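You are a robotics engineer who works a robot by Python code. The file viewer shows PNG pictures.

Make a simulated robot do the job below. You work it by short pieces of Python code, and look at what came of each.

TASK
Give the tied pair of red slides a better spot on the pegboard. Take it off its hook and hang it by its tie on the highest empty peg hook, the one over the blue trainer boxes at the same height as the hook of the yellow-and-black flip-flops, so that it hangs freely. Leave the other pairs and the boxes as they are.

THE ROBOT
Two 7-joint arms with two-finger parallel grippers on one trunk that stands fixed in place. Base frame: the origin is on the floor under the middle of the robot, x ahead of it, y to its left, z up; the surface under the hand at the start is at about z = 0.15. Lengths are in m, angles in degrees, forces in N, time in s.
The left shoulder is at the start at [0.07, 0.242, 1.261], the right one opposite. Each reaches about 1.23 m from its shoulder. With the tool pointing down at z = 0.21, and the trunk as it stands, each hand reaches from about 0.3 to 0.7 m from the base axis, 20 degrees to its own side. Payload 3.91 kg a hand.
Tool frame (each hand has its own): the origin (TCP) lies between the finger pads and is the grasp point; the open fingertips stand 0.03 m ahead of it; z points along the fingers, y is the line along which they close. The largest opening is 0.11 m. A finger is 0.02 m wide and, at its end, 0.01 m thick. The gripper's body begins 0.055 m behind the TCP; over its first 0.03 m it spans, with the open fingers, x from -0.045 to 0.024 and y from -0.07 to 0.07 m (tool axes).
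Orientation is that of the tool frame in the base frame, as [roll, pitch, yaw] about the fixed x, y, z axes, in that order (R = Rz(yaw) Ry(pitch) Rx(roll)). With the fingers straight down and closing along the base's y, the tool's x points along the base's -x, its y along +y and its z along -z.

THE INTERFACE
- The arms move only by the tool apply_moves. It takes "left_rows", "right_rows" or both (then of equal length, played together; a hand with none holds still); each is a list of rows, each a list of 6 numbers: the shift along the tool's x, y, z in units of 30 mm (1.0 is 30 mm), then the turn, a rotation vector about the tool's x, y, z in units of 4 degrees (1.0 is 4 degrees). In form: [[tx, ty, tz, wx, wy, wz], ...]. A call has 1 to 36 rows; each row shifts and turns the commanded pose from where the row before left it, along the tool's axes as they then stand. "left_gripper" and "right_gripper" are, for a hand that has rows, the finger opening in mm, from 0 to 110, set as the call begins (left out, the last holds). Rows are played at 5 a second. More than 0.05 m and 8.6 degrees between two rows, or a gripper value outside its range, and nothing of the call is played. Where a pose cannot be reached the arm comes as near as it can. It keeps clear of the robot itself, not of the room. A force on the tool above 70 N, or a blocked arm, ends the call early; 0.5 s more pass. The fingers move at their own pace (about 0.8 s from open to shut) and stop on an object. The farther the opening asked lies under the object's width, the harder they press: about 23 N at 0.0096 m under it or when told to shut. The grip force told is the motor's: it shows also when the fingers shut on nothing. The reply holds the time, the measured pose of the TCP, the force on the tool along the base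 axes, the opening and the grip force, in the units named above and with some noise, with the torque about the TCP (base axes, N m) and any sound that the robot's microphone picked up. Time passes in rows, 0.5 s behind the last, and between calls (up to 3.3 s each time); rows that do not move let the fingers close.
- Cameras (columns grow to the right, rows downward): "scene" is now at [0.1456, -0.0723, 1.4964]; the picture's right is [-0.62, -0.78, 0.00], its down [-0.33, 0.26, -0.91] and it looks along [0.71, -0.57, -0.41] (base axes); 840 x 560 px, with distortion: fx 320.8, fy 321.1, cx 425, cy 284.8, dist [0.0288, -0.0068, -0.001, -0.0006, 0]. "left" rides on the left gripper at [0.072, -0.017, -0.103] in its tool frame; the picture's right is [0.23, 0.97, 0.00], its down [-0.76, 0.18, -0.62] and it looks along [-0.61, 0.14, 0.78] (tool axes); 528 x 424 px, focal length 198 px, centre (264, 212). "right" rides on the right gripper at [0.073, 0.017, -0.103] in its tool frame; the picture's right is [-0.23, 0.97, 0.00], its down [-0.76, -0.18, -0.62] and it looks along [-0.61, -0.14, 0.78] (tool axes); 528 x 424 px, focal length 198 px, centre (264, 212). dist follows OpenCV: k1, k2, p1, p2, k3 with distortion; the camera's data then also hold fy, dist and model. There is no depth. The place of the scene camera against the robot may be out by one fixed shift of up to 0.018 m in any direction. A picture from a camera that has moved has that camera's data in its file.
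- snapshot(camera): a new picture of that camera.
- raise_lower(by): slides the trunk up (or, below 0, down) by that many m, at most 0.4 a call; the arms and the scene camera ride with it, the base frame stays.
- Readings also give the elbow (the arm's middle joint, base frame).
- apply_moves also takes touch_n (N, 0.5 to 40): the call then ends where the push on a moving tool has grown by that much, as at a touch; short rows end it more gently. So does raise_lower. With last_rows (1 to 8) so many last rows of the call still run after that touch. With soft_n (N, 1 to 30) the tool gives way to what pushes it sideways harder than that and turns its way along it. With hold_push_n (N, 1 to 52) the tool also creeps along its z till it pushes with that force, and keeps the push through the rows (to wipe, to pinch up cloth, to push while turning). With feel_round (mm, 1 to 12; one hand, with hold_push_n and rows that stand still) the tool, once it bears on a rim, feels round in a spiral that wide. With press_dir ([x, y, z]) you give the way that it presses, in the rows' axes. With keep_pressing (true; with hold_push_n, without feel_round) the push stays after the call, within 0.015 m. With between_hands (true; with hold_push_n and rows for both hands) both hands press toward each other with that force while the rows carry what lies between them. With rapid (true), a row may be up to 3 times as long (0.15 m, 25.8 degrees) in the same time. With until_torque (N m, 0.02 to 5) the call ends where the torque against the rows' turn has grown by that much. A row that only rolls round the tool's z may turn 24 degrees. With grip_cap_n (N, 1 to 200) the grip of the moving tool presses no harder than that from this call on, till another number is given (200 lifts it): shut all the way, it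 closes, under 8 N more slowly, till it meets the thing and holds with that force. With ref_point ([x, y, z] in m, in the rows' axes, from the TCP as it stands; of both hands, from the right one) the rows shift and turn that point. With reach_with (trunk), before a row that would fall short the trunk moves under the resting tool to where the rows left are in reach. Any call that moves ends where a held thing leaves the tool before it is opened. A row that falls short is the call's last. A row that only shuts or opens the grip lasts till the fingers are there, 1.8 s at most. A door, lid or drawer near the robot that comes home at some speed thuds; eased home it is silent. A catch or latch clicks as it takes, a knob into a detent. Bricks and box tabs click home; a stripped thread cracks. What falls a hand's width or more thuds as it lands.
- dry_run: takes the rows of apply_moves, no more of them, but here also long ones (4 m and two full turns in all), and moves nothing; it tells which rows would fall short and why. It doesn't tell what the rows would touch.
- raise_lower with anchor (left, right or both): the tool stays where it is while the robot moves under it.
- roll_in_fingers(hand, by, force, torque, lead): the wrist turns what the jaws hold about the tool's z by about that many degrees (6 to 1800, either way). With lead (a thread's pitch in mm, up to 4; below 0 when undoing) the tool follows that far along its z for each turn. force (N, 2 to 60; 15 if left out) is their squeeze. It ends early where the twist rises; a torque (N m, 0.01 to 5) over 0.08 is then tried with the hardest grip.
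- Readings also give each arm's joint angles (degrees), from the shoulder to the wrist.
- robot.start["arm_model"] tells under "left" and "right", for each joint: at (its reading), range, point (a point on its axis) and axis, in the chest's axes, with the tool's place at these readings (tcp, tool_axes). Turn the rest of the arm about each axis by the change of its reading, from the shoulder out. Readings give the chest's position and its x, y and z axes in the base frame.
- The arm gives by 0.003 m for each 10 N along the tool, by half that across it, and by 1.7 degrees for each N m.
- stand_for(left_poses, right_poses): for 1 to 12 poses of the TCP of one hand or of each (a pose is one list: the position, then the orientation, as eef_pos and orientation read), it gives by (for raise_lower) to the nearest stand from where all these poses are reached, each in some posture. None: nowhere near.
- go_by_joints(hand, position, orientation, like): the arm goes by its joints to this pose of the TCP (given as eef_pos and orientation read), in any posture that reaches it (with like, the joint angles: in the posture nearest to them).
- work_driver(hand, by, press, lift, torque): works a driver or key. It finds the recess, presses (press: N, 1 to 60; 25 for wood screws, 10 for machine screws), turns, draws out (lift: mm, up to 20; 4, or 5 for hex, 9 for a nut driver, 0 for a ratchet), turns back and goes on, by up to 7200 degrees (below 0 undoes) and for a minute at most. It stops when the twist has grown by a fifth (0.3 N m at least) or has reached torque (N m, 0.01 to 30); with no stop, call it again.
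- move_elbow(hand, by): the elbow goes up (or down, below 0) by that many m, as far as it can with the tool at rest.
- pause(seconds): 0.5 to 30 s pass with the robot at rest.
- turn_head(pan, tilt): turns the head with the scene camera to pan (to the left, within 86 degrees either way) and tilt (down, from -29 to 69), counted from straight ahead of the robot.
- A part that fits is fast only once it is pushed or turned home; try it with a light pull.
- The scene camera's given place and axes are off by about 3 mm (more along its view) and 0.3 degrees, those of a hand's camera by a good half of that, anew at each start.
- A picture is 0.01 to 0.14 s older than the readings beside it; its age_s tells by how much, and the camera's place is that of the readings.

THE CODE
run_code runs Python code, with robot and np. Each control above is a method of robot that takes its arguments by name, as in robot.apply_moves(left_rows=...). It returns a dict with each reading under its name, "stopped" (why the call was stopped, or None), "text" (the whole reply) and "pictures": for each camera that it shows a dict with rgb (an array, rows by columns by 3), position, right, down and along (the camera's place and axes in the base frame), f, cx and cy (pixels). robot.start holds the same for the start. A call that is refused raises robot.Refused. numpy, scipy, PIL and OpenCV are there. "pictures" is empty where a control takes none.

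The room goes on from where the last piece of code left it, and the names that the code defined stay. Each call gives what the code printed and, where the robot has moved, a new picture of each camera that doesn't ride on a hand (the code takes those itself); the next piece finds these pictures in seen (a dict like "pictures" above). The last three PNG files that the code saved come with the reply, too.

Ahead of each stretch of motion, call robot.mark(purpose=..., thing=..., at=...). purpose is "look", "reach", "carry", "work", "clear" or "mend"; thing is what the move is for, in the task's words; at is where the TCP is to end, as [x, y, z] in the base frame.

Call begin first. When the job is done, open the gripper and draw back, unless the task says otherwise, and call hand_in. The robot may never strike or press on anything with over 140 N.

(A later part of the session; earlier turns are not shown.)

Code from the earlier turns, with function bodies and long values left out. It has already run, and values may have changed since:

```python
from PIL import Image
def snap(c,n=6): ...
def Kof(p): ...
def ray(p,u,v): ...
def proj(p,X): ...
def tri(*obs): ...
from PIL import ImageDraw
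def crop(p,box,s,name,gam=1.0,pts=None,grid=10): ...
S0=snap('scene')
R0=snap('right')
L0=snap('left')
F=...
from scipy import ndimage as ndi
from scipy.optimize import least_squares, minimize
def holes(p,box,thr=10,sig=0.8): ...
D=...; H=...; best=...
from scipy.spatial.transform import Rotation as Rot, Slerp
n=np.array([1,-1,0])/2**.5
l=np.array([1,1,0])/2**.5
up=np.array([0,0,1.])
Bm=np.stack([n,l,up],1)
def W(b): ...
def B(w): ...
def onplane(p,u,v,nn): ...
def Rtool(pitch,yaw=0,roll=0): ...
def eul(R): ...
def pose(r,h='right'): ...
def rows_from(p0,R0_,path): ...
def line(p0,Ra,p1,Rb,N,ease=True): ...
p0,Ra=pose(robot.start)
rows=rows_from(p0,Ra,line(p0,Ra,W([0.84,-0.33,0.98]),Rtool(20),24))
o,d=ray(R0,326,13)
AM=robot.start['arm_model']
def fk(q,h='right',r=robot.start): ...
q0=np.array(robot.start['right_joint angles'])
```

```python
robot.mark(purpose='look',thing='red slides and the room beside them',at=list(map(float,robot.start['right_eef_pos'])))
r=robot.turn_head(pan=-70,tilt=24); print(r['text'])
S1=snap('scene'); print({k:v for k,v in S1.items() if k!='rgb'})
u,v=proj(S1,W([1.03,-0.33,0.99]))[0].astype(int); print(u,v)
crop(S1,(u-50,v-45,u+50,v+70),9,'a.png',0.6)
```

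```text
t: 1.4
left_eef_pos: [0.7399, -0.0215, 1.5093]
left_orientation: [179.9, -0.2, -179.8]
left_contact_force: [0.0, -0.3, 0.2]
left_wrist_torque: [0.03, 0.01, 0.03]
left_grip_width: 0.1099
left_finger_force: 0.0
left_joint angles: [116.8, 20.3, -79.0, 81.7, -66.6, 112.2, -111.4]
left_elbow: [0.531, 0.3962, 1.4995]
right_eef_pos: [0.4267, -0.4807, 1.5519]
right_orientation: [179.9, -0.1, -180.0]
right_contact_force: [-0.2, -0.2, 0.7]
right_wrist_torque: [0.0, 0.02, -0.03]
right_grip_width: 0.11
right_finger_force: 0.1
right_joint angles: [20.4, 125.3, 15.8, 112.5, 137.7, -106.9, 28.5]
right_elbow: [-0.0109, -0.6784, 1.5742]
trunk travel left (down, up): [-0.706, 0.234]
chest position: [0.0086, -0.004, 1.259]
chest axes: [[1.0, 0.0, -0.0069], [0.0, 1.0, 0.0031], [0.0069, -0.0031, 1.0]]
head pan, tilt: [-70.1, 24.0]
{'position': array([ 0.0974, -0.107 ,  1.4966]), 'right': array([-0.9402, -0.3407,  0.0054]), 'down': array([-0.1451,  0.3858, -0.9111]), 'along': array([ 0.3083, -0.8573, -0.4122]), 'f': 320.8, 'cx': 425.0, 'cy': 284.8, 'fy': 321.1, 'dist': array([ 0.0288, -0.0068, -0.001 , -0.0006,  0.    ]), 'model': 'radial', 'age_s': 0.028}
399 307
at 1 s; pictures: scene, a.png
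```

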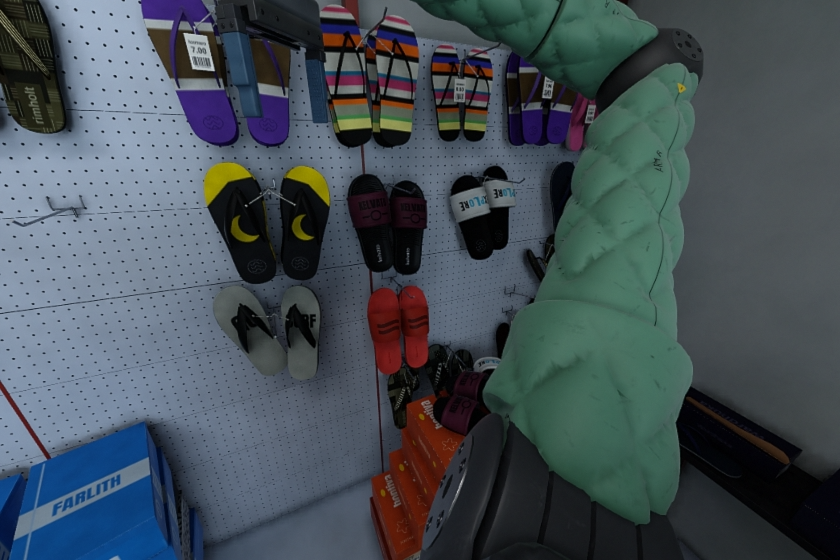

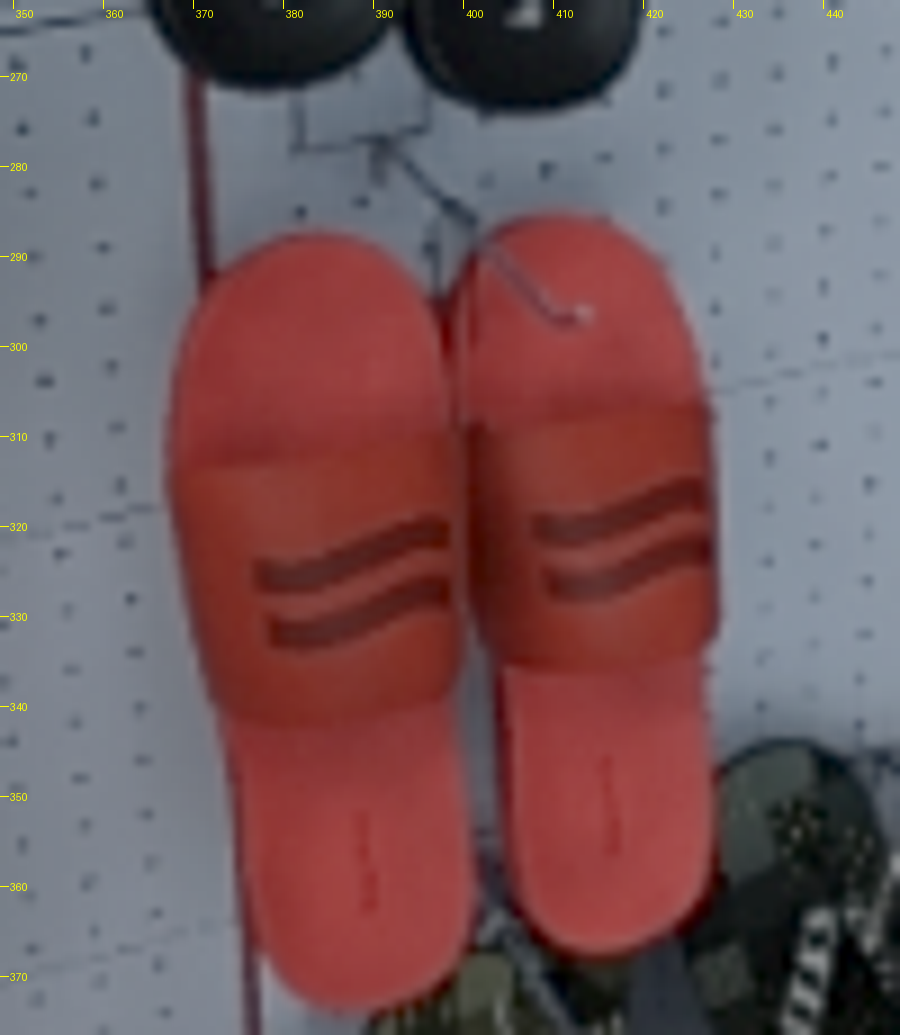

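```python
def ik(p,R,qi,h='right',rr=robot.start,w=0.002):
    rg=np.array(AM[h]['range']); qi=np.clip(qi,rg[:,0]+1.1,rg[:,1]-1.1)
    def f(q):
        a,A,_=fk(q,h,rr); return np.r_[(a-p)*10,Rot.from_matrix(A@R.T).as_rotvec()*2,w*np.radians(q-qi)]
    s=least_squares(f,qi,bounds=(rg[:,0]+1,rg[:,1]-1),x_scale=50,max_nfev=60)
    return s.x,np.linalg.norm(s.fun[:6])
rng=np.random.default_rng(0); rg=np.array(AM['right']['range'])
for b in [[0.84,-0.33,0.98],[0.95,0.38,1.3]]:
    sols=[]
    for i in range(40):
        q,e=ik(W(b),Rtool(20),q0 if i==0 else rng.uniform(rg[:,0],rg[:,1]))
        if e<0.005: sols.append((np.abs(q-q0).max(),q))
    sols.sort(key=lambda s:s[0]); print(b)
    for d,q in sols: print(round(d),q.round(0),B(fk(q)[2][3]).round(2),round(np.minimum(q-rg[:,0],rg[:,1]-q).min()))
```

```text
[0.84, -0.33, 0.98]
113 [  77.   13.  127.  118.   46. -103.   71.] [0.68 0.13 1.12] 12
115 [  83.   18.  131.  118.   40. -109.   65.] [0.71 0.1  1.17] 6
116 [-21.  10.  56. 118. 163.   3.  41.] [ 0.19 -0.33  0.76] 1
122 [-32.  18.  49. 118. 103.  15. 109.] [ 0.18 -0.43  0.82] 26
123 [ 60.   3. 116. 118.  58. -87.  84.] [0.59 0.16 0.98] 26
127 [ 49.  -2. 108. 118.  64. -76.  90.] [0.52 0.15 0.9 ] 21
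129 [-19.   8.  57. 118.  44.  -3. 158.] [ 0.19 -0.3   0.75] 14
131 [ 29.  -6.  92. 118.  71. -55. 100.] [0.39 0.07 0.78] 17
142 [-19.   9.  57. 118.  32.  -3. 171.] [ 0.19 -0.31  0.75] 1
150 [-54.  37.  41. 118. 105.  44. 123.] [ 0.24 -0.59  0.99] 12
154 [ 130.  146. -139.  118.  104.   39.  121.] [ 0.23 -0.57  0.96] 1
154 [ 130.  146. -139.  118.  104.   39.  121.] [ 0.23 -0.57  0.96] 1
156 [ 124.  140. -140.  118.  106.   47.  124.] [ 0.25 -0.6   1.01] 7
159 [ 119.  136. -140.  118.  108.   52.  127.] [ 0.28 -0.62  1.05] 7
163 [ 116.  134. -141.  118.  109.   56.  128.] [ 0.29 -0.63  1.08] 6
170 [ 148.   66.  131.  119.  -33. -114.  -10.] [ 0.67 -0.39  1.41] 1
177 [ 164.   70.  121.  119.  -39. -109.  -17.] [ 0.63 -0.45  1.4 ] 6
178 [ -14.  109.  -61.  118.  -40. -109.  -18.] [ 0.63 -0.45  1.4 ] 6
184 [  91.  117. -135.  118.  117.   77.  138.] [ 0.41 -0.63  1.23] 12
190 [  45.  107. -105.  118.  -53.  -95.  -31.] [ 0.53 -0.56  1.34] 20
193 [  58.  108. -115.  118.  -55.  -91.  -34.] [ 0.5  -0.58  1.32] 24
198 [  82.  114. -130.  118.  -61.  -82.  -39.] [ 0.44 -0.62  1.26] 17
207 [-26.  13.  53. 118. -70.  -8. -83.] [ 0.18 -0.38  0.78] 26
209 [ 117.  134. -141.  118.  -71.  -55.  -52.] [ 0.29 -0.63  1.07] 6
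210 [-62.  45.  39. 118. -72. -53. -53.] [ 0.28 -0.62  1.06] 4
214 [-32.  18.  49. 118. -77. -15. -71.] [ 0.18 -0.43  0.82] 26
215 [169.  71. 117. 118. 139. 108. 161.] [ 0.62 -0.46  1.4 ] 1
240 [   3.   -2.   73.  118. -103.   28.  -69.] [ 0.26 -0.1   0.72] 21
241 [  -9.    3.   64.  118. -104.   14.  -61.] [ 0.21 -0.21  0.73] 26
251 [  42.   -4.  103.  118. -113.   68.  -86.] [0.47 0.13 0.85] 19
262 [  64.    5.  119.  118. -124.   90.  -99.] [0.61 0.16 1.01] 25
265 [  68.    7.  122.  118. -127.   95. -102.] [0.63 0.15 1.04] 20
285 [  89.   23.  134.  118. -147.  114. -123.] [0.73 0.05 1.23] 1
294 [ -20.    9.   57.  118. -156.    3.   -1.] [ 0.19 -0.32  0.75] 8
301 [ -20.    9.   56.  118. -163.    3.    6.] [ 0.19 -0.32  0.76] 1
[0.95, 0.38, 1.3]
128 [-56. 146.  35.  97.  10. -97. -57.] [ 0.7  -0.04  1.49] 1
128 [-56. 146.  35.  97.  10. -97. -57.] [ 0.7  -0.04  1.49] 1
128 [-56. 146.  35.  97.  10. -97. -57.] [ 0.7  -0.04  1.49] 1
128 [-56. 146.  35.  97.  10. -97. -57.] [ 0.7  -0.04  1.49] 1
134 [-60. 141.  44.  97.   3. -98. -64.] [ 0.72 -0.07  1.45] 6
138 [ 44. -11.  15.  97. 111.  31.  30.] [0.43 0.23 0.9 ] 12
143 [ 46. -17.  21.  97. 110.  25.  25.] [0.4  0.26 0.92] 6
143 [ 46. -18.  22.  97. 110.  25.  25.] [0.4  0.27 0.92] 5
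143 [ 46. -18.  22.  97. 110.  24.  25.] [0.39 0.27 0.93] 5
147 [ 48. -22.  27.  97. 110.  20.  20.] [0.37 0.29 0.95] 1
147 [ 48. -22.  27.  97. 110.  20.  20.] [0.37 0.29 0.95] 1
147 [ 48. -22.  27.  97. 110.  20.  20.] [0.37 0.29 0.95] 1
154 [  97.   48. -102.   97.  -16.  -95.  -84.] [ 0.76 -0.12  1.3 ] 20
154 [  96.   48. -101.   97.  -16.  -95.  -84.] [ 0.76 -0.12  1.29] 20
157 [ 92.  49. -95.  97. -19. -94. -88.] [ 0.76 -0.12  1.27] 21
163 [ 43.  14. -10.  97. 121.  56.  47.] [0.58 0.06 0.9 ] 37
165 [ 43.  17. -13.  97. 122.  59.  49.] [0.6  0.05 0.91] 40
166 [ 76.  48. -73.  97. -29. -90. -98.] [ 0.76 -0.12  1.18] 25
171 [ 45.  22. -19.  97. 126.  64.  53.] [0.63 0.01 0.93] 38
171 [  69.   46.  -63.   97.  -33.  -87. -103.] [ 0.75 -0.11  1.13] 28
172 [ 46.  24. -21.  97. 126.  65.  54.] [0.64 0.   0.93] 38
184 [  52.   34.  -34.   97.  -47.  -74. -118.] [ 0.69 -0.05  1.  ] 41
185 [  51.   33.  -33.   97.  -47.  -74. -118.] [ 0.69 -0.05  0.99] 41
189 [ 61.  42. -51.  97. 141.  82.  71.] [ 0.73 -0.09  1.07] 23
193 [ 66.  45. -59.  97. 145.  86.  75.] [ 0.74 -0.1   1.11] 19
197 [ 76.  47. -73.  97. 151.  90.  82.] [ 0.76 -0.12  1.17] 13
197 [  43.   14.  -10.   97.  -59.  -56. -133.] [0.58 0.06 0.9 ] 37
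199 [ 84.  49. -84.  97. 156.  92.  87.] [ 0.76 -0.12  1.22] 8
208 [  48.  -22.   27.   97.  -70.  -20. -160.] [0.37 0.29 0.95] 1
at 1 s; pictures: none, as the robot has not moved
```

```python
p0,Ra=pose(r)
for like in [[-32,18,49,118,103,15,109],[-50,33,42,118,104,38,120],[10,-3,78,118,75,-35,108]]:
    q1,e=ik(W([0.80,-0.33,0.97]),Rtool(20),np.array(like,float)); print(q1.round(),e)
    path=[]
    for t in np.linspace(0,1,11):
        a,A,pts=fk(q0+(q1-q0)*t); print('  ',B(a).round(2),B(A[:,2]).round(2),B(pts[3]).round(2),B(pts[5]).round(2))
    for t in np.linspace(0,1,31)[1:]:
        a,A,pts=fk(q0+(q1-q0)*t); path.append((a,A))
    print(robot.dry_run(right_rows=rows_from(p0,Ra,path))['text'])
```

```text
[-34.  13.  50. 122.  97.  14. 114.] 2.318568849399899e-06
   [ 0.63 -0.04  1.56] [ 0.01  0.   -1.  ] [ 0.47 -0.49  1.57] [ 0.63 -0.04  1.75]
   [0.68 0.01 1.5 ] [-0.04  0.27 -0.96] [ 0.55 -0.49  1.49] [ 0.69 -0.04  1.68]
   [0.72 0.05 1.45] [-0.09  0.53 -0.84] [ 0.6  -0.48  1.4 ] [ 0.74 -0.05  1.61]
   [0.76 0.08 1.4 ] [-0.12  0.75 -0.65] [ 0.62 -0.48  1.3 ] [ 0.78 -0.06  1.52]
   [0.79 0.09 1.36] [-0.08  0.91 -0.41] [ 0.62 -0.48  1.19] [ 0.81 -0.09  1.43]
   [0.83 0.07 1.31] [ 0.04  0.99 -0.15] [ 0.59 -0.48  1.09] [ 0.82 -0.11  1.34]
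   [0.87 0.04 1.26] [0.23 0.97 0.09] [ 0.54 -0.47  0.99] [ 0.82 -0.15  1.24]
   [ 0.89 -0.03  1.2 ] [0.47 0.85 0.26] [ 0.46 -0.47  0.92] [ 0.8  -0.19  1.15]
   [ 0.89 -0.12  1.12] [0.7  0.63 0.35] [ 0.36 -0.46  0.86] [ 0.76 -0.23  1.06]
   [ 0.87 -0.22  1.04] [0.87 0.33 0.37] [ 0.25 -0.45  0.83] [ 0.7  -0.28  0.97]
   [ 0.8  -0.33  0.97] [0.94 0.   0.34] [ 0.14 -0.42  0.82] [ 0.62 -0.33  0.91]
every row is in reach
[-52.  30.  41. 122. 101.  39. 123.] 3.860425392707024e-07
   [ 0.63 -0.04  1.56] [ 0.01  0.   -1.  ] [ 0.47 -0.49  1.57] [ 0.63 -0.04  1.75]
   [0.68 0.02 1.49] [-0.05  0.26 -0.96] [ 0.55 -0.48  1.51] [ 0.69 -0.03  1.67]
   [0.73 0.07 1.42] [-0.1   0.51 -0.85] [ 0.6  -0.47  1.43] [ 0.75 -0.02  1.58]
   [0.77 0.11 1.36] [-0.12  0.73 -0.67] [ 0.62 -0.48  1.34] [ 0.79 -0.03  1.49]
   [0.8  0.13 1.31] [-0.06  0.89 -0.44] [ 0.63 -0.48  1.24] [ 0.81 -0.04  1.39]
   [0.84 0.12 1.25] [ 0.08  0.98 -0.21] [ 0.6  -0.49  1.16] [ 0.83 -0.07  1.29]
   [0.87 0.08 1.2 ] [ 0.28  0.96 -0.  ] [ 0.55 -0.51  1.08] [ 0.82 -0.11  1.2 ]
   [0.89 0.01 1.13] [0.53 0.84 0.15] [ 0.48 -0.53  1.01] [ 0.79 -0.15  1.1 ]
   [ 0.89 -0.09  1.07] [0.75 0.62 0.24] [ 0.39 -0.55  0.97] [ 0.75 -0.21  1.02]
   [ 0.86 -0.2   1.01] [0.9  0.32 0.3 ] [ 0.29 -0.56  0.95] [ 0.69 -0.27  0.96]
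   [ 0.8  -0.33  0.97] [0.94 0.   0.34] [ 0.18 -0.57  0.95] [ 0.62 -0.33  0.91]
every row is in reach
[  8.  -7.  79. 122.  80. -36. 106.] 5.133511407826456e-07
   [ 0.63 -0.04  1.56] [ 0.01  0.   -1.  ] [ 0.47 -0.49  1.57] [ 0.63 -0.04  1.75]
   [ 0.66 -0.02  1.53] [ 0.03  0.28 -0.96] [ 0.54 -0.5   1.48] [ 0.66 -0.08  1.72]
   [ 0.69 -0.01  1.52] [ 0.02  0.56 -0.83] [ 0.6  -0.5   1.37] [ 0.69 -0.12  1.68]
   [ 0.72 -0.01  1.51] [ 0.02  0.79 -0.61] [ 0.63 -0.48  1.25] [ 0.72 -0.16  1.63]
   [ 0.76 -0.03  1.5 ] [ 0.05  0.94 -0.33] [ 0.64 -0.45  1.13] [ 0.75 -0.21  1.56]
   [ 0.8  -0.07  1.47] [ 0.13  0.99 -0.02] [ 0.62 -0.4   1.02] [ 0.77 -0.26  1.47]
   [ 0.83 -0.12  1.42] [0.26 0.93 0.26] [ 0.58 -0.34  0.92] [ 0.78 -0.3   1.37]
   [ 0.86 -0.18  1.34] [0.45 0.77 0.45] [ 0.52 -0.27  0.83] [ 0.78 -0.33  1.26]
   [ 0.87 -0.24  1.24] [0.65 0.54 0.54] [ 0.44 -0.2   0.77] [ 0.75 -0.34  1.14]
   [ 0.86 -0.29  1.11] [0.83 0.27 0.49] [ 0.35 -0.12  0.73] [ 0.7  -0.34  1.02]
   [ 0.8  -0.33  0.97] [0.94 0.   0.34] [ 0.25 -0.04  0.72] [ 0.62 -0.33  0.91]
every row is in reach
at 1 s; pictures: scene
```

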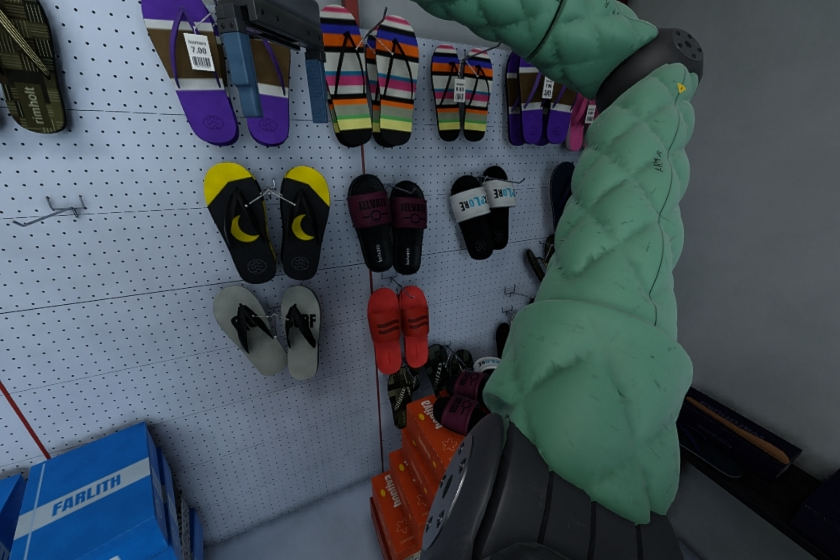

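```python
pg=W([0.82,-0.33,0.975]); Rg=Rtool(20)
q1,e=ik(pg,Rg,np.array([-32,18,49,118,103,15,109.]))
def mkpath(k,bul,N=28):
    w0=p0-0.19*Ra[:,2]; w1=pg-0.19*Rg[:,2]; sl=Slerp([0,1],Rot.from_matrix([Ra,Rg])); path=[]
    for i in range(1,N+1):
        t=i/N; t=min(1,0.5*t+0.5*(3*t*t-2*t**3))
        A=fk(q0+(q1-q0)*t)[1]; D=sl(t).as_matrix()
        Q=Slerp([0,1],Rot.from_matrix([D,A]))(k).as_matrix()
        w=w0+(w1-w0)*t+n*bul*np.sin(np.pi*t)
        path.append((w+0.19*Q[:,2],Q))
    return path
def sim(path,q,every=3,rr=robot.start):
    for i,(a,A) in enumerate(path):
        q,e=ik(a,A,q,rr=rr,w=0.01)
        if every and (i%every==0 or i==len(path)-1): print('  ',B(a).round(2),q.round(),B(fk(q,'right',rr)[2][3]).round(2),round(e,3))
    return q
for k,bul in [(1,0.04),(0.6,0.04),(0.3,0.04)]:
    path=mkpath(k,bul); rows=np.array(rows_from(p0,Ra,path))
    print(k,bul,np.linalg.norm(rows[:,:3],axis=1).max()*.03,np.linalg.norm(rows[:,3:],axis=1).max()*4)
    ext=[(W(b),Rg) for b in [[1.01,-0.33,1.02],[0.8,-0.33,1.05],[0.76,0.0,1.2],[0.8,0.38,1.3],[1.0,0.38,1.3]]]
    d=robot.dry_run(right_rows=rows_from(p0,Ra,path+ext)); print(d['text']); sim(path,q0)
print(d.keys())
```

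```text
1 0.04 0.04225161682156255 10.174545947551062
right hand would fall short: row 31, 32, 33 (row 31: the arm would meet the robot's body; short by 0.261 m and 0.0 degrees; another posture of the arm reaches the last pose; with reach_with the robot looks for a place from which the rows are in reach)
   [ 0.64 -0.03  1.54] [  20.  123.   15.  113.  136. -104.   29.] [ 0.49 -0.49  1.56] 0.0
   [ 0.65 -0.02  1.48] [ 26. 114.   9. 119. 135. -94.  37.] [ 0.52 -0.52  1.48] 0.0
   [0.65 0.   1.41] [ 44. 107. -12. 125. 134. -78.  45.] [ 0.53 -0.55  1.39] 0.0
   [0.65 0.02 1.36] [ 58. 113. -38. 131. 143. -52.  43.] [ 0.48 -0.58  1.39] 0.0
   [0.68 0.01 1.32] [ 71. 116. -63. 134. 160. -31.  34.] [ 0.44 -0.61  1.34] 0.0
   [ 0.72 -0.02  1.27] [ 108.  120. -102.  135.  163.  -18.   39.] [ 0.41 -0.62  1.18] 0.0
   [ 0.77 -0.09  1.2 ] [ 130.  134. -124.  133.  163.   -8.   43.] [ 0.33 -0.59  1.02] 0.0
   [ 0.81 -0.18  1.12] [ 124.  137. -130.  129.   88.   20.  127.] [ 0.28 -0.61  1.03] 0.001
   [ 0.82 -0.26  1.04] [ 129.  145. -135.  124.   99.   28.  121.] [ 0.23 -0.58  0.97] 0.0
   [ 0.82 -0.33  0.97] [ 127.  146. -139.  120.  103.   42.  123.] [ 0.22 -0.58  0.98] 0.0
0.6 0.04 0.2873617530139883 147.23708227439556
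every row is in reach
   [ 0.65 -0.04  1.54] [  20.  123.   14.  113.  136. -105.   28.] [ 0.49 -0.49  1.56] 0.0
   [ 0.65 -0.05  1.47] [  26.  116.    8.  119.  131. -103.   30.] [ 0.51 -0.52  1.49] 0.0
   [ 0.66 -0.07  1.39] [ 42. 110. -12. 125. 126. -97.  31.] [ 0.52 -0.55  1.42] 0.0
   [ 0.66 -0.08  1.29] [ 52. 116. -35. 131. 126. -82.  26.] [ 0.46 -0.58  1.42] 0.0
   [ 0.65 -0.1   1.19] [ 55. 121. -53. 134. 126. -69.  22.] [ 0.43 -0.6   1.42] 0.0
   [ 0.83 -0.13  1.34] [103. 119. -99. 135. 140.  37.  97.] [ 0.41 -0.63  1.2 ] 0.0
   [ 0.84 -0.19  1.22] [ 107.  125. -115.  133.  128.   42.  109.] [ 0.36 -0.64  1.16] 0.0
   [ 0.83 -0.24  1.12] [ 111.  130. -127.  129.  118.   47.  118.] [ 0.32 -0.64  1.12] 0.0
   [ 0.83 -0.29  1.03] [ 114.  134. -136.  124.  112.   51.  124.] [ 0.29 -0.63  1.09] 0.0
   [ 0.82 -0.33  0.97] [ 116.  136. -141.  120.  107.   55.  128.] [ 0.27 -0.63  1.07] 0.0
0.3 0.04 0.2412884362768405 109.82379553463572
every row is in reach
   [ 0.65 -0.05  1.54] [  20.  124.   14.  113.  135. -107.   27.] [ 0.48 -0.49  1.56] 0.0
   [ 0.66 -0.08  1.47] [  27.  117.    7.  119.  126. -109.   24.] [ 0.5  -0.52  1.5 ] 0.0
   [ 0.68 -0.12  1.39] [  41.  113.  -12.  125.  116. -109.   18.] [ 0.5  -0.55  1.44] 0.0
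   [ 0.7  -0.17  1.29] [  49.  119.  -33.  131.  106. -100.    9.] [ 0.45 -0.58  1.44] 0.0
   [ 0.71 -0.22  1.18] [ 49. 123. -50. 134.  93. -89.   3.] [ 0.42 -0.59  1.45] 0.0
   [ 0.86 -0.25  1.3 ] [ 14. 137. -53. 135.  -8. -85. -19.] [ 0.45 -0.45  1.63] 0.0
   [ 0.85 -0.27  1.19] [  9. 129. -60. 133. -21. -92. -16.] [ 0.51 -0.45  1.57] 0.0
   [ 0.84 -0.3   1.1 ] [  3. 120. -65. 129. -31. -99. -16.] [ 0.56 -0.46  1.51] 0.0
   [ 0.83 -0.32  1.03] [  -1.  113.  -68.  124.  -39. -105.  -18.] [ 0.6  -0.47  1.44] 0.0
   [ 0.82 -0.33  0.97] [  -4.  107.  -69.  120.  -44. -109.  -21.] [ 0.61 -0.48  1.39] 0.0
dict_keys(['stopped', 'text', 'every row is in reach', 'pictures'])
at 1 s; pictures: scene
```

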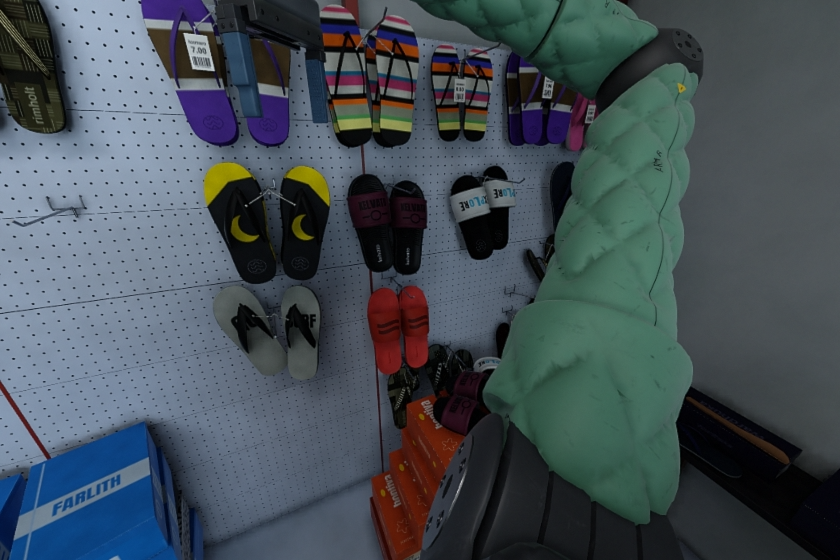

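```python
HP=np.array([[x,y,z] for x,y,z in [(0,.065,.03),(0,-.065,.03),(.024,.07,-.055),(.024,-.07,-.055),(-.045,.07,-.055),(-.045,-.07,-.055),(.1,.04,-.09),(.1,-.01,-.09),(.1,.04,-.13),(.06,0,-.19),(-.06,0,-.19),(0,.06,-.19),(0,-.06,-.19)]])
res=[]
for b in [[0.70,-0.30,0.97],[0.74,-0.31,0.97],[0.70,-0.22,1.0],[0.74,-0.25,0.98],[0.68,-0.15,1.0],[0.72,-0.28,0.94]]:
  for pit,yw,ro in [(20,0,0),(10,15,0),(0,25,0),(0,10,0),(-10,30,0)]:
    for like in [[-32,18,49,118,103,15,109],[-50,33,42,118,104,38,120],[-10,3,62,118,75,-15,108]]:
        q1,e=ik(W(b),Rtool(pit,yw,ro),np.array(like,float))
        if e>0.003: continue
        mx=0;dev=0;dd=W(b)-p0;dd/=np.linalg.norm(dd)
        for t in np.linspace(0,1,21):
            a,A,pts=fk(q0+(q1-q0)*t); mx=max(mx,((a+HP@A.T)@n).max()); dev=max(dev,np.linalg.norm(np.cross(a-p0,dd)))
        res.append((round(mx,3),round(dev,3),b,(pit,yw),q1.round()))
for x in sorted(res,key=lambda x:x[0])[:50]: print(*x)
```

```text
0.811 0.279 [0.7, -0.22, 1.0] (0, 10) [-63.  31.  41. 142. 139.  39.  91.]
0.811 0.286 [0.7, -0.22, 1.0] (0, 10) [-65.  34.  41. 142. 137.  41.  95.]
0.812 0.268 [0.68, -0.15, 1.0] (10, 15) [-57.  34.  30. 142. 117.  42. 102.]
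0.82 0.263 [0.7, -0.22, 1.0] (0, 25) [-65.  29.  46. 138. 135.  17.  98.]
0.82 0.263 [0.7, -0.22, 1.0] (0, 25) [-65.  29.  46. 138. 135.  17.  98.]
0.822 0.222 [0.68, -0.15, 1.0] (20, 0) [-30.  -2.  35. 140. 111.  18.  78.]
0.823 0.273 [0.68, -0.15, 1.0] (20, 0) [-45.  25.  23. 140. 105.  50.  96.]
0.824 0.244 [0.68, -0.15, 1.0] (20, 0) [-36.   7.  31. 140. 106.  29.  87.]
0.826 0.291 [0.7, -0.22, 1.0] (10, 15) [-64.  32.  39. 138. 113.  35. 114.]
0.83 0.231 [0.7, -0.22, 1.0] (20, 0) [-33.   2.  43. 137. 113.  16.  86.]
0.83 0.194 [0.68, -0.15, 1.0] (10, 15) [-20. -12.  52. 142.  52. -26. 144.]
0.831 0.255 [0.7, -0.22, 1.0] (20, 0) [-39.   9.  39. 137. 107.  25.  95.]
0.834 0.288 [0.7, -0.3, 0.97] (0, 10) [-63.  23.  46. 136. 134.  24.  97.]
0.834 0.202 [0.68, -0.15, 1.0] (10, 15) [-22. -10.  50. 142.  48. -23. 149.]
0.835 0.293 [0.7, -0.3, 0.97] (0, 10) [-65.  24.  46. 136. 131.  26. 100.]
0.835 0.294 [0.7, -0.22, 1.0] (20, 0) [-52.  25.  32. 137. 105.  46. 106.]
0.835 0.167 [0.7, -0.22, 1.0] (-10, 30) [-24.   3.  64. 139.  64. -54. 152.]
0.84 0.179 [0.7, -0.22, 1.0] (0, 25) [-24.  -2.  62. 138.  66. -41. 146.]
0.846 0.186 [0.7, -0.22, 1.0] (10, 15) [-19.  -8.  60. 138.  65. -29. 138.]
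0.848 0.152 [0.7, -0.22, 1.0] (0, 10) [ -5. -14.  68. 142.  48. -49. 144.]
0.848 0.274 [0.74, -0.25, 0.98] (0, 25) [-65.  32.  47. 132. 125.  15. 111.]
0.848 0.275 [0.74, -0.25, 0.98] (0, 25) [-65.  32.  47. 132. 124.  15. 112.]
0.852 0.276 [0.74, -0.25, 0.98] (0, 10) [-60.  31.  43. 136. 140.  33.  91.]
0.853 0.291 [0.74, -0.25, 0.98] (0, 10) [-65.  36.  42. 136. 135.  37. 100.]
0.853 0.285 [0.72, -0.28, 0.94] (0, 10) [-60.  25.  42. 133. 130.  26.  98.]
0.853 0.301 [0.72, -0.28, 0.94] (0, 10) [-65.  30.  40. 133. 125.  32. 107.]
0.854 0.21 [0.7, -0.22, 1.0] (10, 15) [-25.  -4.  56. 138.  59. -22. 147.]
0.859 0.187 [0.7, -0.3, 0.97] (20, 0) [-18. -11.  64. 131.  92. -13. 105.]
0.859 0.264 [0.74, -0.25, 0.98] (10, 15) [-51.  22.  43. 132. 117.  18. 106.]
0.86 0.197 [0.7, -0.3, 0.97] (-10, 30) [-34.   5.  67. 132.  78. -46. 143.]
0.862 0.198 [0.7, -0.3, 0.97] (0, 25) [-31.   1.  66. 132.  83. -37. 135.]
0.862 0.255 [0.7, -0.3, 0.97] (-10, 30) [-54.  16.  58. 132.  80. -22. 152.]
0.863 0.311 [0.7, -0.3, 0.97] (10, 15) [-63.  23.  44. 132.  95.  24. 133.]
0.863 0.194 [0.7, -0.3, 0.97] (10, 15) [-24.  -5.  66. 132.  84. -27. 125.]
0.863 0.267 [0.7, -0.3, 0.97] (0, 25) [-54.  14.  54. 132.  87.  -9. 141.]
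0.864 0.279 [0.7, -0.3, 0.97] (0, 25) [-58.  17.  53. 132.  86.  -3. 145.]
0.864 0.274 [0.7, -0.3, 0.97] (-10, 30) [-62.  20.  56. 132.  78. -13. 157.]
0.865 0.294 [0.74, -0.25, 0.98] (10, 15) [-61.  32.  41. 132. 110.  31. 120.]
0.867 0.286 [0.72, -0.28, 0.94] (0, 25) [-62.  25.  46. 129.  98.   9. 133.]
0.868 0.291 [0.74, -0.31, 0.97] (0, 10) [-63.  28.  47. 132. 134.  25. 100.]
0.868 0.296 [0.74, -0.31, 0.97] (0, 10) [-65.  29.  47. 132. 132.  27. 103.]
0.868 0.167 [0.72, -0.28, 0.94] (20, 0) [-11. -14.  66. 128.  96. -19.  96.]
0.869 0.253 [0.7, -0.3, 0.97] (10, 15) [-42.   4.  55. 132.  85.  -6. 132.]
0.87 0.176 [0.7, -0.3, 0.97] (0, 10) [-15.  -9.  72. 136.  60. -42. 142.]
0.871 0.248 [0.72, -0.28, 0.94] (10, 15) [-42.   8.  49. 129. 105.  -0. 111.]
0.872 0.253 [0.74, -0.25, 0.98] (20, 0) [-36.  10.  42. 131. 104.  21. 101.]
0.873 0.174 [0.74, -0.25, 0.98] (-10, 30) [-25.   7.  64. 133.  67. -51. 149.]
0.874 0.28 [0.7, -0.3, 0.97] (20, 0) [-42.   6.  46. 131.  90.  19. 119.]
0.875 0.322 [0.7, -0.3, 0.97] (20, 0) [-57.  22.  38. 131.  96.  42. 121.]
0.875 0.277 [0.74, -0.31, 0.97] (0, 25) [-60.  24.  52. 128. 108.   2. 126.]
at 1 s; pictures: none, as the robot has not moved
```

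```python
q1,e=ik(pg,Rg,np.array([-32,18,49,118,103,15,109.]))
for bul in [0.04,0.08]:
  for name,ex in {'low':[[1.01,-0.33,1.02,0],[0.8,-0.33,1.04,0],[0.79,-0.1,1.04,0],[0.79,0.15,1.15,0],[0.82,0.38,1.3,0],[1.0,0.38,1.3,0]],
                'yaw':[[1.01,-0.33,1.02,0],[0.8,-0.33,1.04,0],[0.79,-0.1,1.06,15],[0.79,0.15,1.18,20],[0.82,0.38,1.3,10],[1.0,0.38,1.3,0]]}.items():
    path=mkpath(1,bul,28)
    ext=[(W(b[:3]),Rtool(20,b[3])) for b in ex]
    d=robot.dry_run(right_rows=rows_from(p0,Ra,path+ext)); print(bul,name,d['text'])
```

```text
0.04 low right hand would fall short: row 31, 32, 33, 34 (row 31: the arm would meet the robot's body; short by 0.16 m and 0.0 degrees; another posture of the arm reaches the last pose; with reach_with the robot looks for a place from which the rows are in reach)
0.04 yaw right hand would fall short: row 33, 34 (row 33: the arm would meet the robot's body; short by 0.207 m and 8.0 degrees; another posture of the arm reaches the last pose; with reach_with the robot looks for a place from which the rows are in reach)
0.08 low right hand would fall short: row 31, 32, 33, 34 (row 31: the arm would meet the robot's body; short by 0.147 m and 0.0 degrees; another posture of the arm reaches the last pose; with reach_with the robot looks for a place from which the rows are in reach)
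0.08 yaw right hand would fall short: row 33, 34 (row 33: the arm would meet the robot's body; short by 0.207 m and 8.0 degrees; another posture of the arm reaches the last pose; with reach_with the robot looks for a place from which the rows are in reach)
at 1 s; pictures: scene
```

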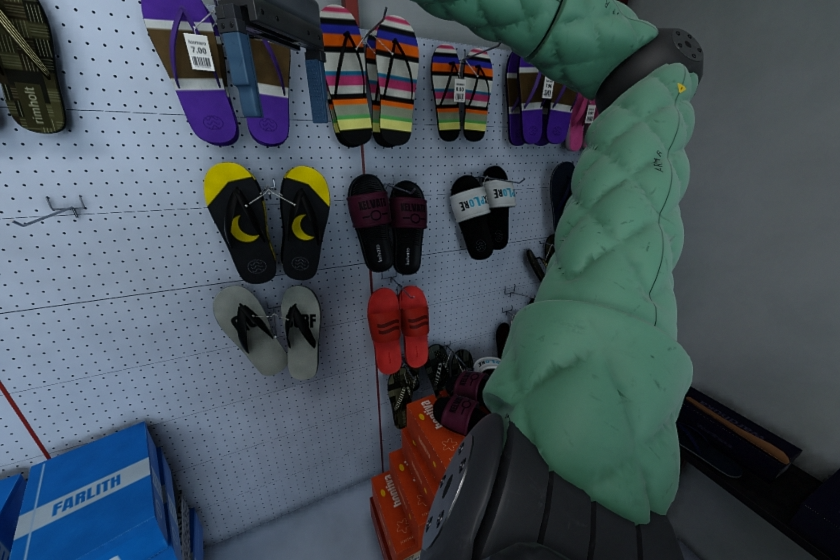

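```python
path=mkpath(1,0.05,26)
for pit in [20,10]:
  for name,ex in {
   'hi':[[0.8,-0.28,1.2,0],[0.81,-0.1,1.28,0],[0.81,0.15,1.3,0],[0.84,0.38,1.3,0]],
   'hi yaw':[[0.8,-0.28,1.2,5],[0.81,-0.1,1.28,15],[0.81,0.15,1.3,20],[0.86,0.38,1.3,15]],
   'diag yaw':[[0.8,-0.2,1.12,10],[0.8,0.0,1.22,20],[0.82,0.2,1.3,25],[0.86,0.38,1.3,20]],
   'diag':[[0.81,-0.2,1.12,0],[0.81,0.0,1.22,0],[0.83,0.2,1.3,0],[0.86,0.38,1.3,0]]}.items():
    ex=[[1.01,-0.33,1.02,0],[0.84,-0.33,1.04,0]]+ex+[[1.0,0.38,1.3,ex[-1][3]]]
    ext=[(W(b[:3]),Rtool(pit,b[3])) for b in ex]
    d=robot.dry_run(right_rows=rows_from(p0,Ra,path+ext)); print(pit,name,d['text'][:150])
```

```text
20 hi right hand would fall short: row 31, 32, 33 (row 31: the arm would meet the robot's body; short by 0.186 m and 0.0 degrees; another posture of the arm
20 hi yaw right hand would fall short: row 32, 33 (row 32: the arm would meet the robot's body; short by 0.07 m and 2.0 degrees; another posture of the arm reac
20 diag yaw right hand would fall short: row 32 (row 32: the arm would meet the robot's body; short by 0.017 m and 0.0 degrees; another posture of the arm reaches
20 diag right hand would fall short: row 30, 31, 32, 33 (row 30: the arm would meet the robot's body; short by 0.198 m and 0.0 degrees; another posture of the
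10 hi right hand would fall short: row 32, 33 (row 32: the arm would meet the robot's body; short by 0.227 m and 0.0 degrees; another posture of the arm rea
10 hi yaw right hand would fall short: row 32, 33 (row 32: the arm would meet the robot's body; short by 0.066 m and 1.0 degrees; another posture of the arm rea
10 diag yaw right hand would fall short: row 32 (row 32: the arm would meet the robot's body; short by 0.019 m and 1.0 degrees; another posture of the arm reaches
10 diag right hand would fall short: row 30, 31, 32, 33 (row 30: the arm would meet the robot's body; short by 0.166 m and 0.0 degrees; another posture of the
at 1 s; pictures: scene
```

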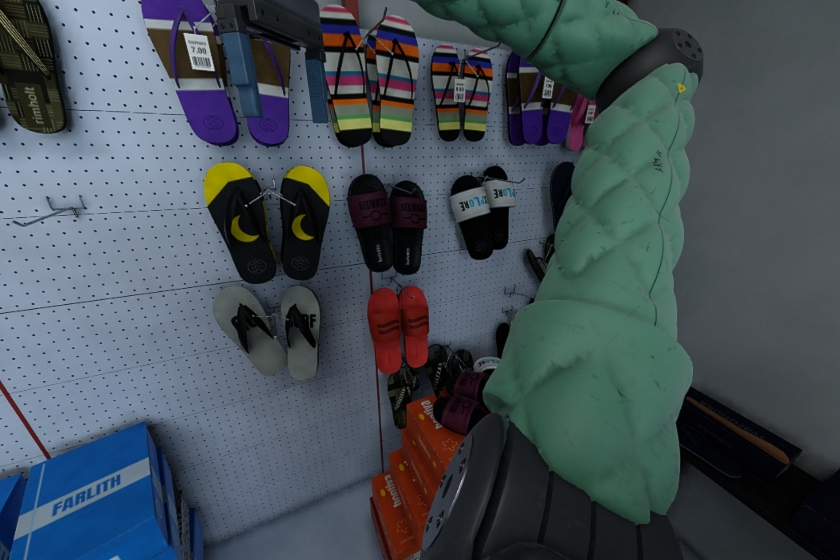

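```python
for pit in [20]:
  for name,ex in {
   'a':[[0.8,-0.2,1.12,15],[0.78,0.0,1.22,30],[0.82,0.2,1.3,30],[0.87,0.38,1.3,20],[1.0,0.38,1.3,20]],
   'b':[[0.8,-0.2,1.12,15],[0.78,0.0,1.22,30],[0.82,0.2,1.3,30],[0.88,0.38,1.3,10],[1.0,0.38,1.3,10]],
   'c':[[0.8,-0.2,1.12,15],[0.78,0.0,1.22,30],[0.82,0.2,1.3,30],[0.88,0.38,1.3,0],[1.0,0.38,1.3,0]],
   'd':[[0.8,-0.2,1.12,20],[0.76,0.0,1.22,45],[0.82,0.2,1.3,45],[0.88,0.38,1.3,0],[1.0,0.38,1.3,0]],
   'e':[[0.8,-0.2,1.08,15],[0.78,0.0,1.12,30],[0.82,0.2,1.2,30],[0.88,0.38,1.3,0],[1.0,0.38,1.3,0]],
   'f':[[0.8,-0.2,1.08,15],[0.78,0.0,1.12,30],[0.82,0.2,1.2,30],[0.88,0.38,1.3,12],[1.0,0.38,1.3,12]],
   }.items():
    ex=[[1.01,-0.33,1.02,0],[0.84,-0.33,1.04,0]]+ex
    ext=[(W(b[:3]),Rtool(pit,b[3])) for b in ex]
    d=robot.dry_run(right_rows=rows_from(p0,Ra,path+ext)); print(pit,name,d['text'][:150])
path=mkpath(1,0.05,34); rows=np.array(rows_from(p0,Ra,path))
print(np.linalg.norm(rows[:,:3],axis=1).max()*.03,np.linalg.norm(rows[:,3:],axis=1).max()*4)
for a,A in path[::2]: print(B(a).round(2),((a+HP@A.T)@n).max().round(3))
print(robot.dry_run(right_rows=rows.tolist())['text'])
```

```text
20 a right hand would fall short: row 32 (row 32: the arm would meet the robot's body; short by 0.01 m and 1.0 degrees; another posture of the arm reaches 
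20 b right hand would fall short: row 32, 33 (row 32: the arm would meet the robot's body; short by 0.143 m and 15.0 degrees; another posture of the arm re
20 c right hand would fall short: row 32, 33 (row 32: the arm would meet the robot's body; short by 0.154 m and 24.0 degrees; another posture of the arm re
20 d right hand would fall short: row 32, 33 (row 32: the arm would meet the robot's body; short by 0.136 m and 32.0 degrees; another posture of the arm re
20 e right hand would fall short: row 32, 33 (row 32: the arm would meet the robot's body; short by 0.191 m and 27.0 degrees; another posture of the arm re
20 f right hand would fall short: row 32, 33 (row 32: the arm would meet the robot's body; short by 0.074 m and 7.0 degrees; another posture of the arm rea
0.03460318884536683 8.380447661589955
[ 0.64 -0.03  1.54] 0.726
[ 0.65 -0.03  1.51] 0.729
[ 0.65 -0.02  1.47] 0.731
[ 0.65 -0.    1.44] 0.733
[0.65 0.01 1.41] 0.732
[0.66 0.02 1.38] 0.737
[0.67 0.02 1.35] 0.745
[0.68 0.02 1.32] 0.75
[0.7 0.  1.3] 0.753
[ 0.72 -0.02  1.27] 0.779
[ 0.75 -0.05  1.24] 0.8
[ 0.77 -0.09  1.2 ] 0.822
[ 0.8  -0.14  1.16] 0.847
[ 0.81 -0.19  1.11] 0.861
[ 0.82 -0.23  1.07] 0.865
[ 0.82 -0.28  1.02] 0.861
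[ 0.82 -0.31  0.99] 0.853
every row is in reach
at 1 s; pictures: scene
```

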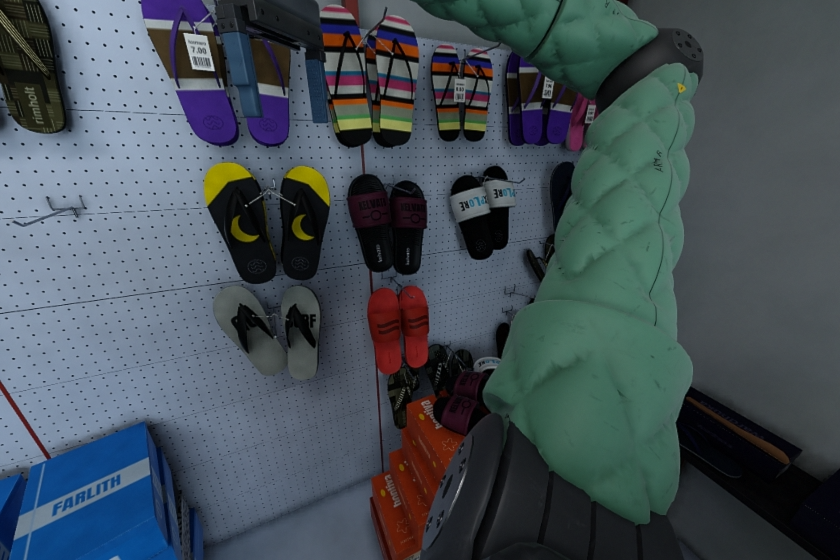

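```python
def st(r):
    p,R=pose(r); print('t',r['t'],'stop',r['stopped'],'B',B(p),'z',B(R[:,2]).round(3),'y',B(R[:,1]).round(3),'F',B(r['right_contact_force']).round(1),'T',B(r['right_wrist_torque']).round(2),'w',r['right_grip_width'],r['right_finger_force'],'\n q',r['right_joint angles'],'elb',B(r['right_elbow']).round(2),'chest',r['chest position'])
    for ln in r['text'].split('\n'):
        if not ln.startswith(('left_','right_','t:','trunk','chest','head')): print(ln)
robot.mark(purpose='reach',thing='tied pair of red slides',at=pg.tolist())
r=robot.apply_moves(right_rows=rows.tolist(),right_gripper=60); st(r)
cur=(pg.copy(),Rg.copy())
R1=snap('right')
crop(R1,(0,0,528,424),2,'a.png',0.8,grid=50)
u,v=proj(R1,W([1.03,-0.33,1.02]))[0].astype(int)
crop(R1,(u-70,max(0,v-110),u+70,v+50),7,'b.png',0.7)
```

```text
t 10.0 stop None B [ 0.8195 -0.3267  0.9764] z [ 0.939 -0.002  0.344] y [-0.001 -1.    -0.004] F [-0.8  0.4 -0.7] T [0.04 0.01 0.  ] w 0.0597 0.0 
 q [12.0, -6.5, 81.6, 120.9, 77.2, -39.4, 106.3] elb [ 0.29 -0.02  0.73] chest [0.0095, -0.0013, 1.2599]
right joints allow a turn about the tool's z of: [70.0, -360.0]
at 10 s; pictures: scene, a.png, b.png
```

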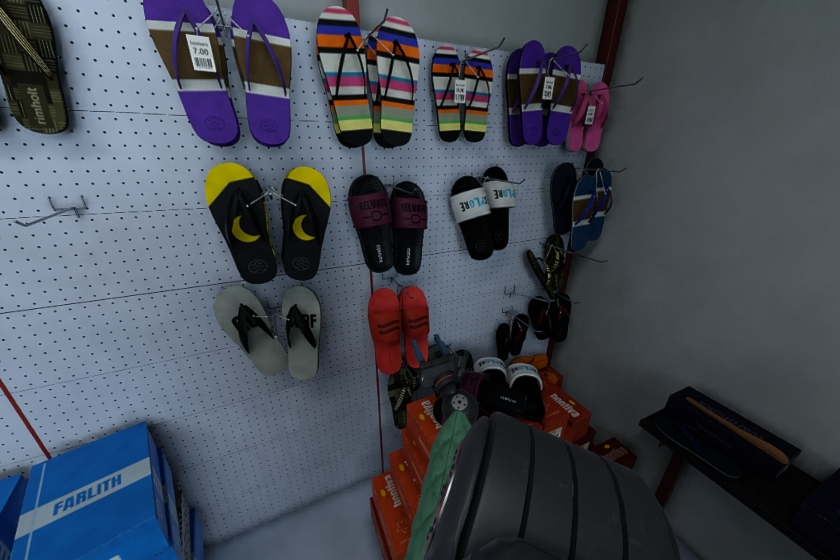

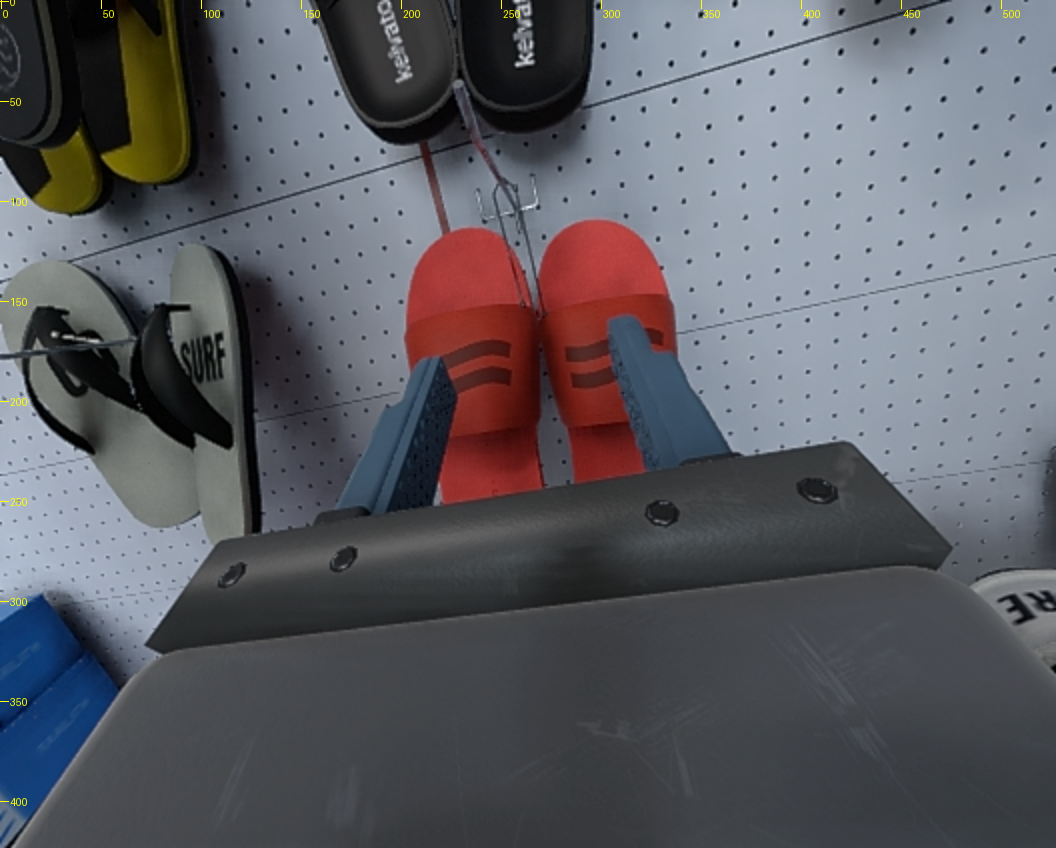

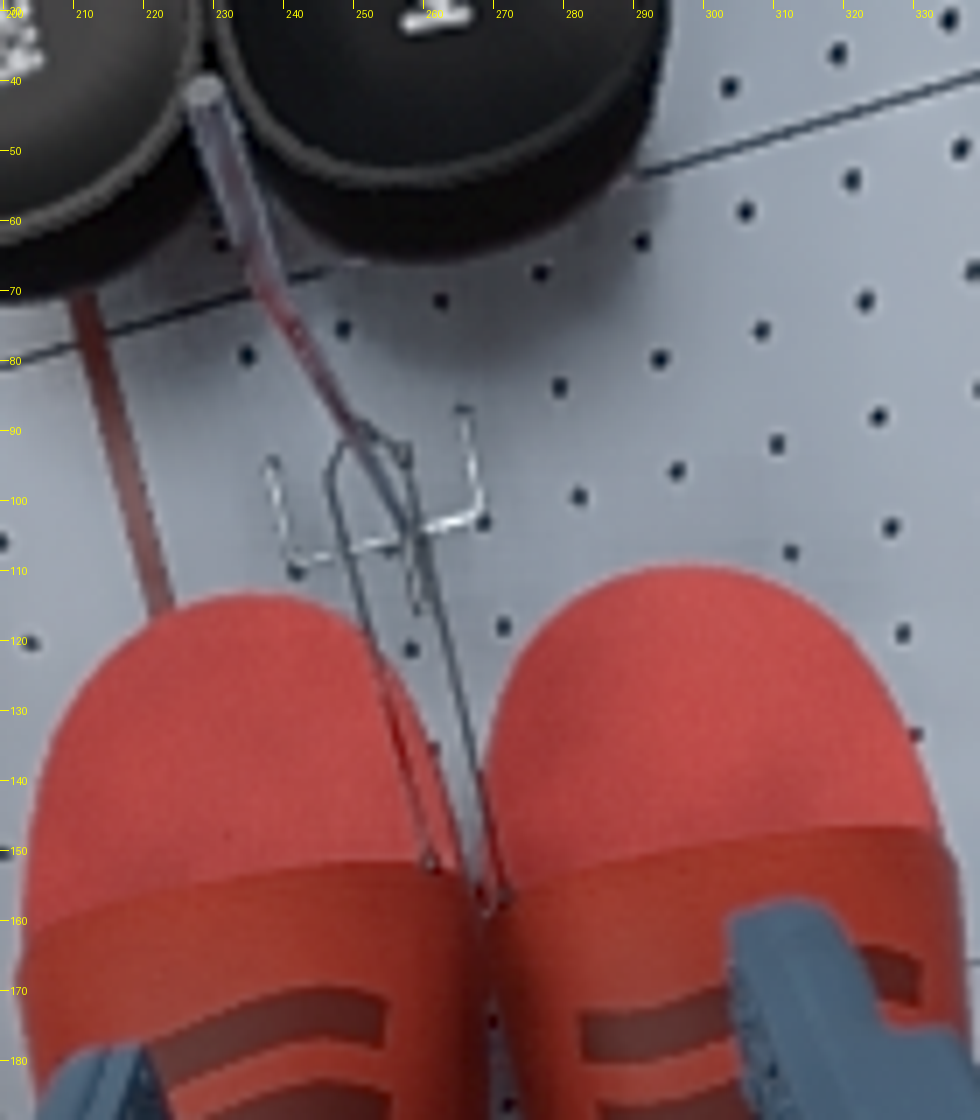

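```python
S2=snap('scene')
def T(*o):
    X,e=tri(*o); return B(X),e
print('tip',*T((S0,610,318),(R0,121.5,124.3),(R1,228.8,41.5)),*T((R0,121.5,124.3),(R1,228.8,41.5)))
print('bend',*T((S0,606,318.3),(R0,122.7,129),(R1,237.5,69)))
print('top',*T((S0,592,300.5),(R0,118,156.5),(R1,251.3,89)))
print('shL',*T((S0,589,302.5),(R1,246.8,95.5)))
print('shR',*T((S0,595,302.5),(R0,115.7,156),(R1,257.6,93.5)))
print('endL',*T((S0,585.3,327),(R0,133,147.3),(R1,261,151.5)))
print('endR',*T((S0,588.3,328),(R0,130.5,147.5),(R1,271.5,156.5)))
print('Lstripe1R',*T((S0,581.5,339.5),(R0,143,139.5),(R1,254.7,174.5)))
print('Rstripe1L',*T((S0,593,342),(R0,132.8,135),(R1,282.5,176.5)))
print('base',*T((S0,582.5,290.5),(R1,257.5,104.5)))
print('prong',*T((S0,572.5,289.3),(R1,241,108.8)),*T((S0,589.5,290.7),(R1,268,102)))
# toe outlines: intersect R1 outline with planes n=const and project to R0/S0
oL=[(204,142),(210,125),(222,115.5),(235,113.3),(247,115.5),(255,125),(262,139)]
oR=[(269,140),(272,125),(283,113),(297,109.5),(312,112),(324,123),(332,140)]
cols={}
for nn in [1.04,1.055,1.07]:
    X=np.array([W(onplane(R1,u,v,nn)) for u,v in oL+oR]); cols[nn]=X; print(nn,B(X[3]),B(X[10]))
def multi(p,box,s,name,sets,gam=.7):
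    crop(p,box,s,name,gam); im=Image.open(name); d=ImageDraw.Draw(im)
    for X,c in zip(sets,['lime','cyan','yellow','magenta']):
        for u,v in proj(p,X):
            x=(u-box[0]+.5)*s;y=(v-box[1]+.5)*s; d.ellipse([x-3,y-3,x+3,y+3],outline=c)
    im.save(name)
multi(R0,(80,95,190,195),10,'a.png',list(cols.values()))
crop(R1,(225,75,295,170),11,'b.png',0.8)
crop(S2,(380,310,500,430),8,'c.png',0.5)
```

```text
tip [ 0.8965 -0.3204  1.0968] [0.0058, 0.0051, 0.003] [ 0.8999 -0.3186  1.1007] [0.0012, 0.0012]
bend [ 0.9161 -0.321   1.0838] [0.0054, 0.0047, 0.0035]
top [ 1.008  -0.32    1.0872] [0.0046, 0.0035, 0.002]
shL [ 0.9986 -0.3116  1.0804] [0.0004, 0.0004]
shR [ 1.0126 -0.3287  1.0809] [0.0067, 0.0053, 0.0032]
endL [ 1.0081 -0.317   1.0036] [0.0075, 0.0058, 0.0039]
endR [ 1.021  -0.33    0.9927] [0.0078, 0.0055, 0.0036]
Lstripe1R [ 0.9814 -0.3036  0.9758] [0.0063, 0.005, 0.0035]
Rstripe1L [ 0.9925 -0.3412  0.9627] [0.0062, 0.0043, 0.0033]
base [ 1.0757 -0.3183  1.0811] [0.0001, 0.0001]
prong [ 1.0775 -0.2892  1.0821] [0.0008, 0.0008] [ 1.0756 -0.3372  1.0811] [0.0007, 0.0007]
1.04 [ 1.04   -0.2832  1.0706] [ 1.04   -0.3787  1.0538]
1.055 [ 1.055  -0.2805  1.0732] [ 1.055  -0.3802  1.0557]
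1.07 [ 1.07   -0.2778  1.0759] [ 1.07   -0.3817  1.0576]
at 10 s; pictures: a.png, b.png, c.png
```

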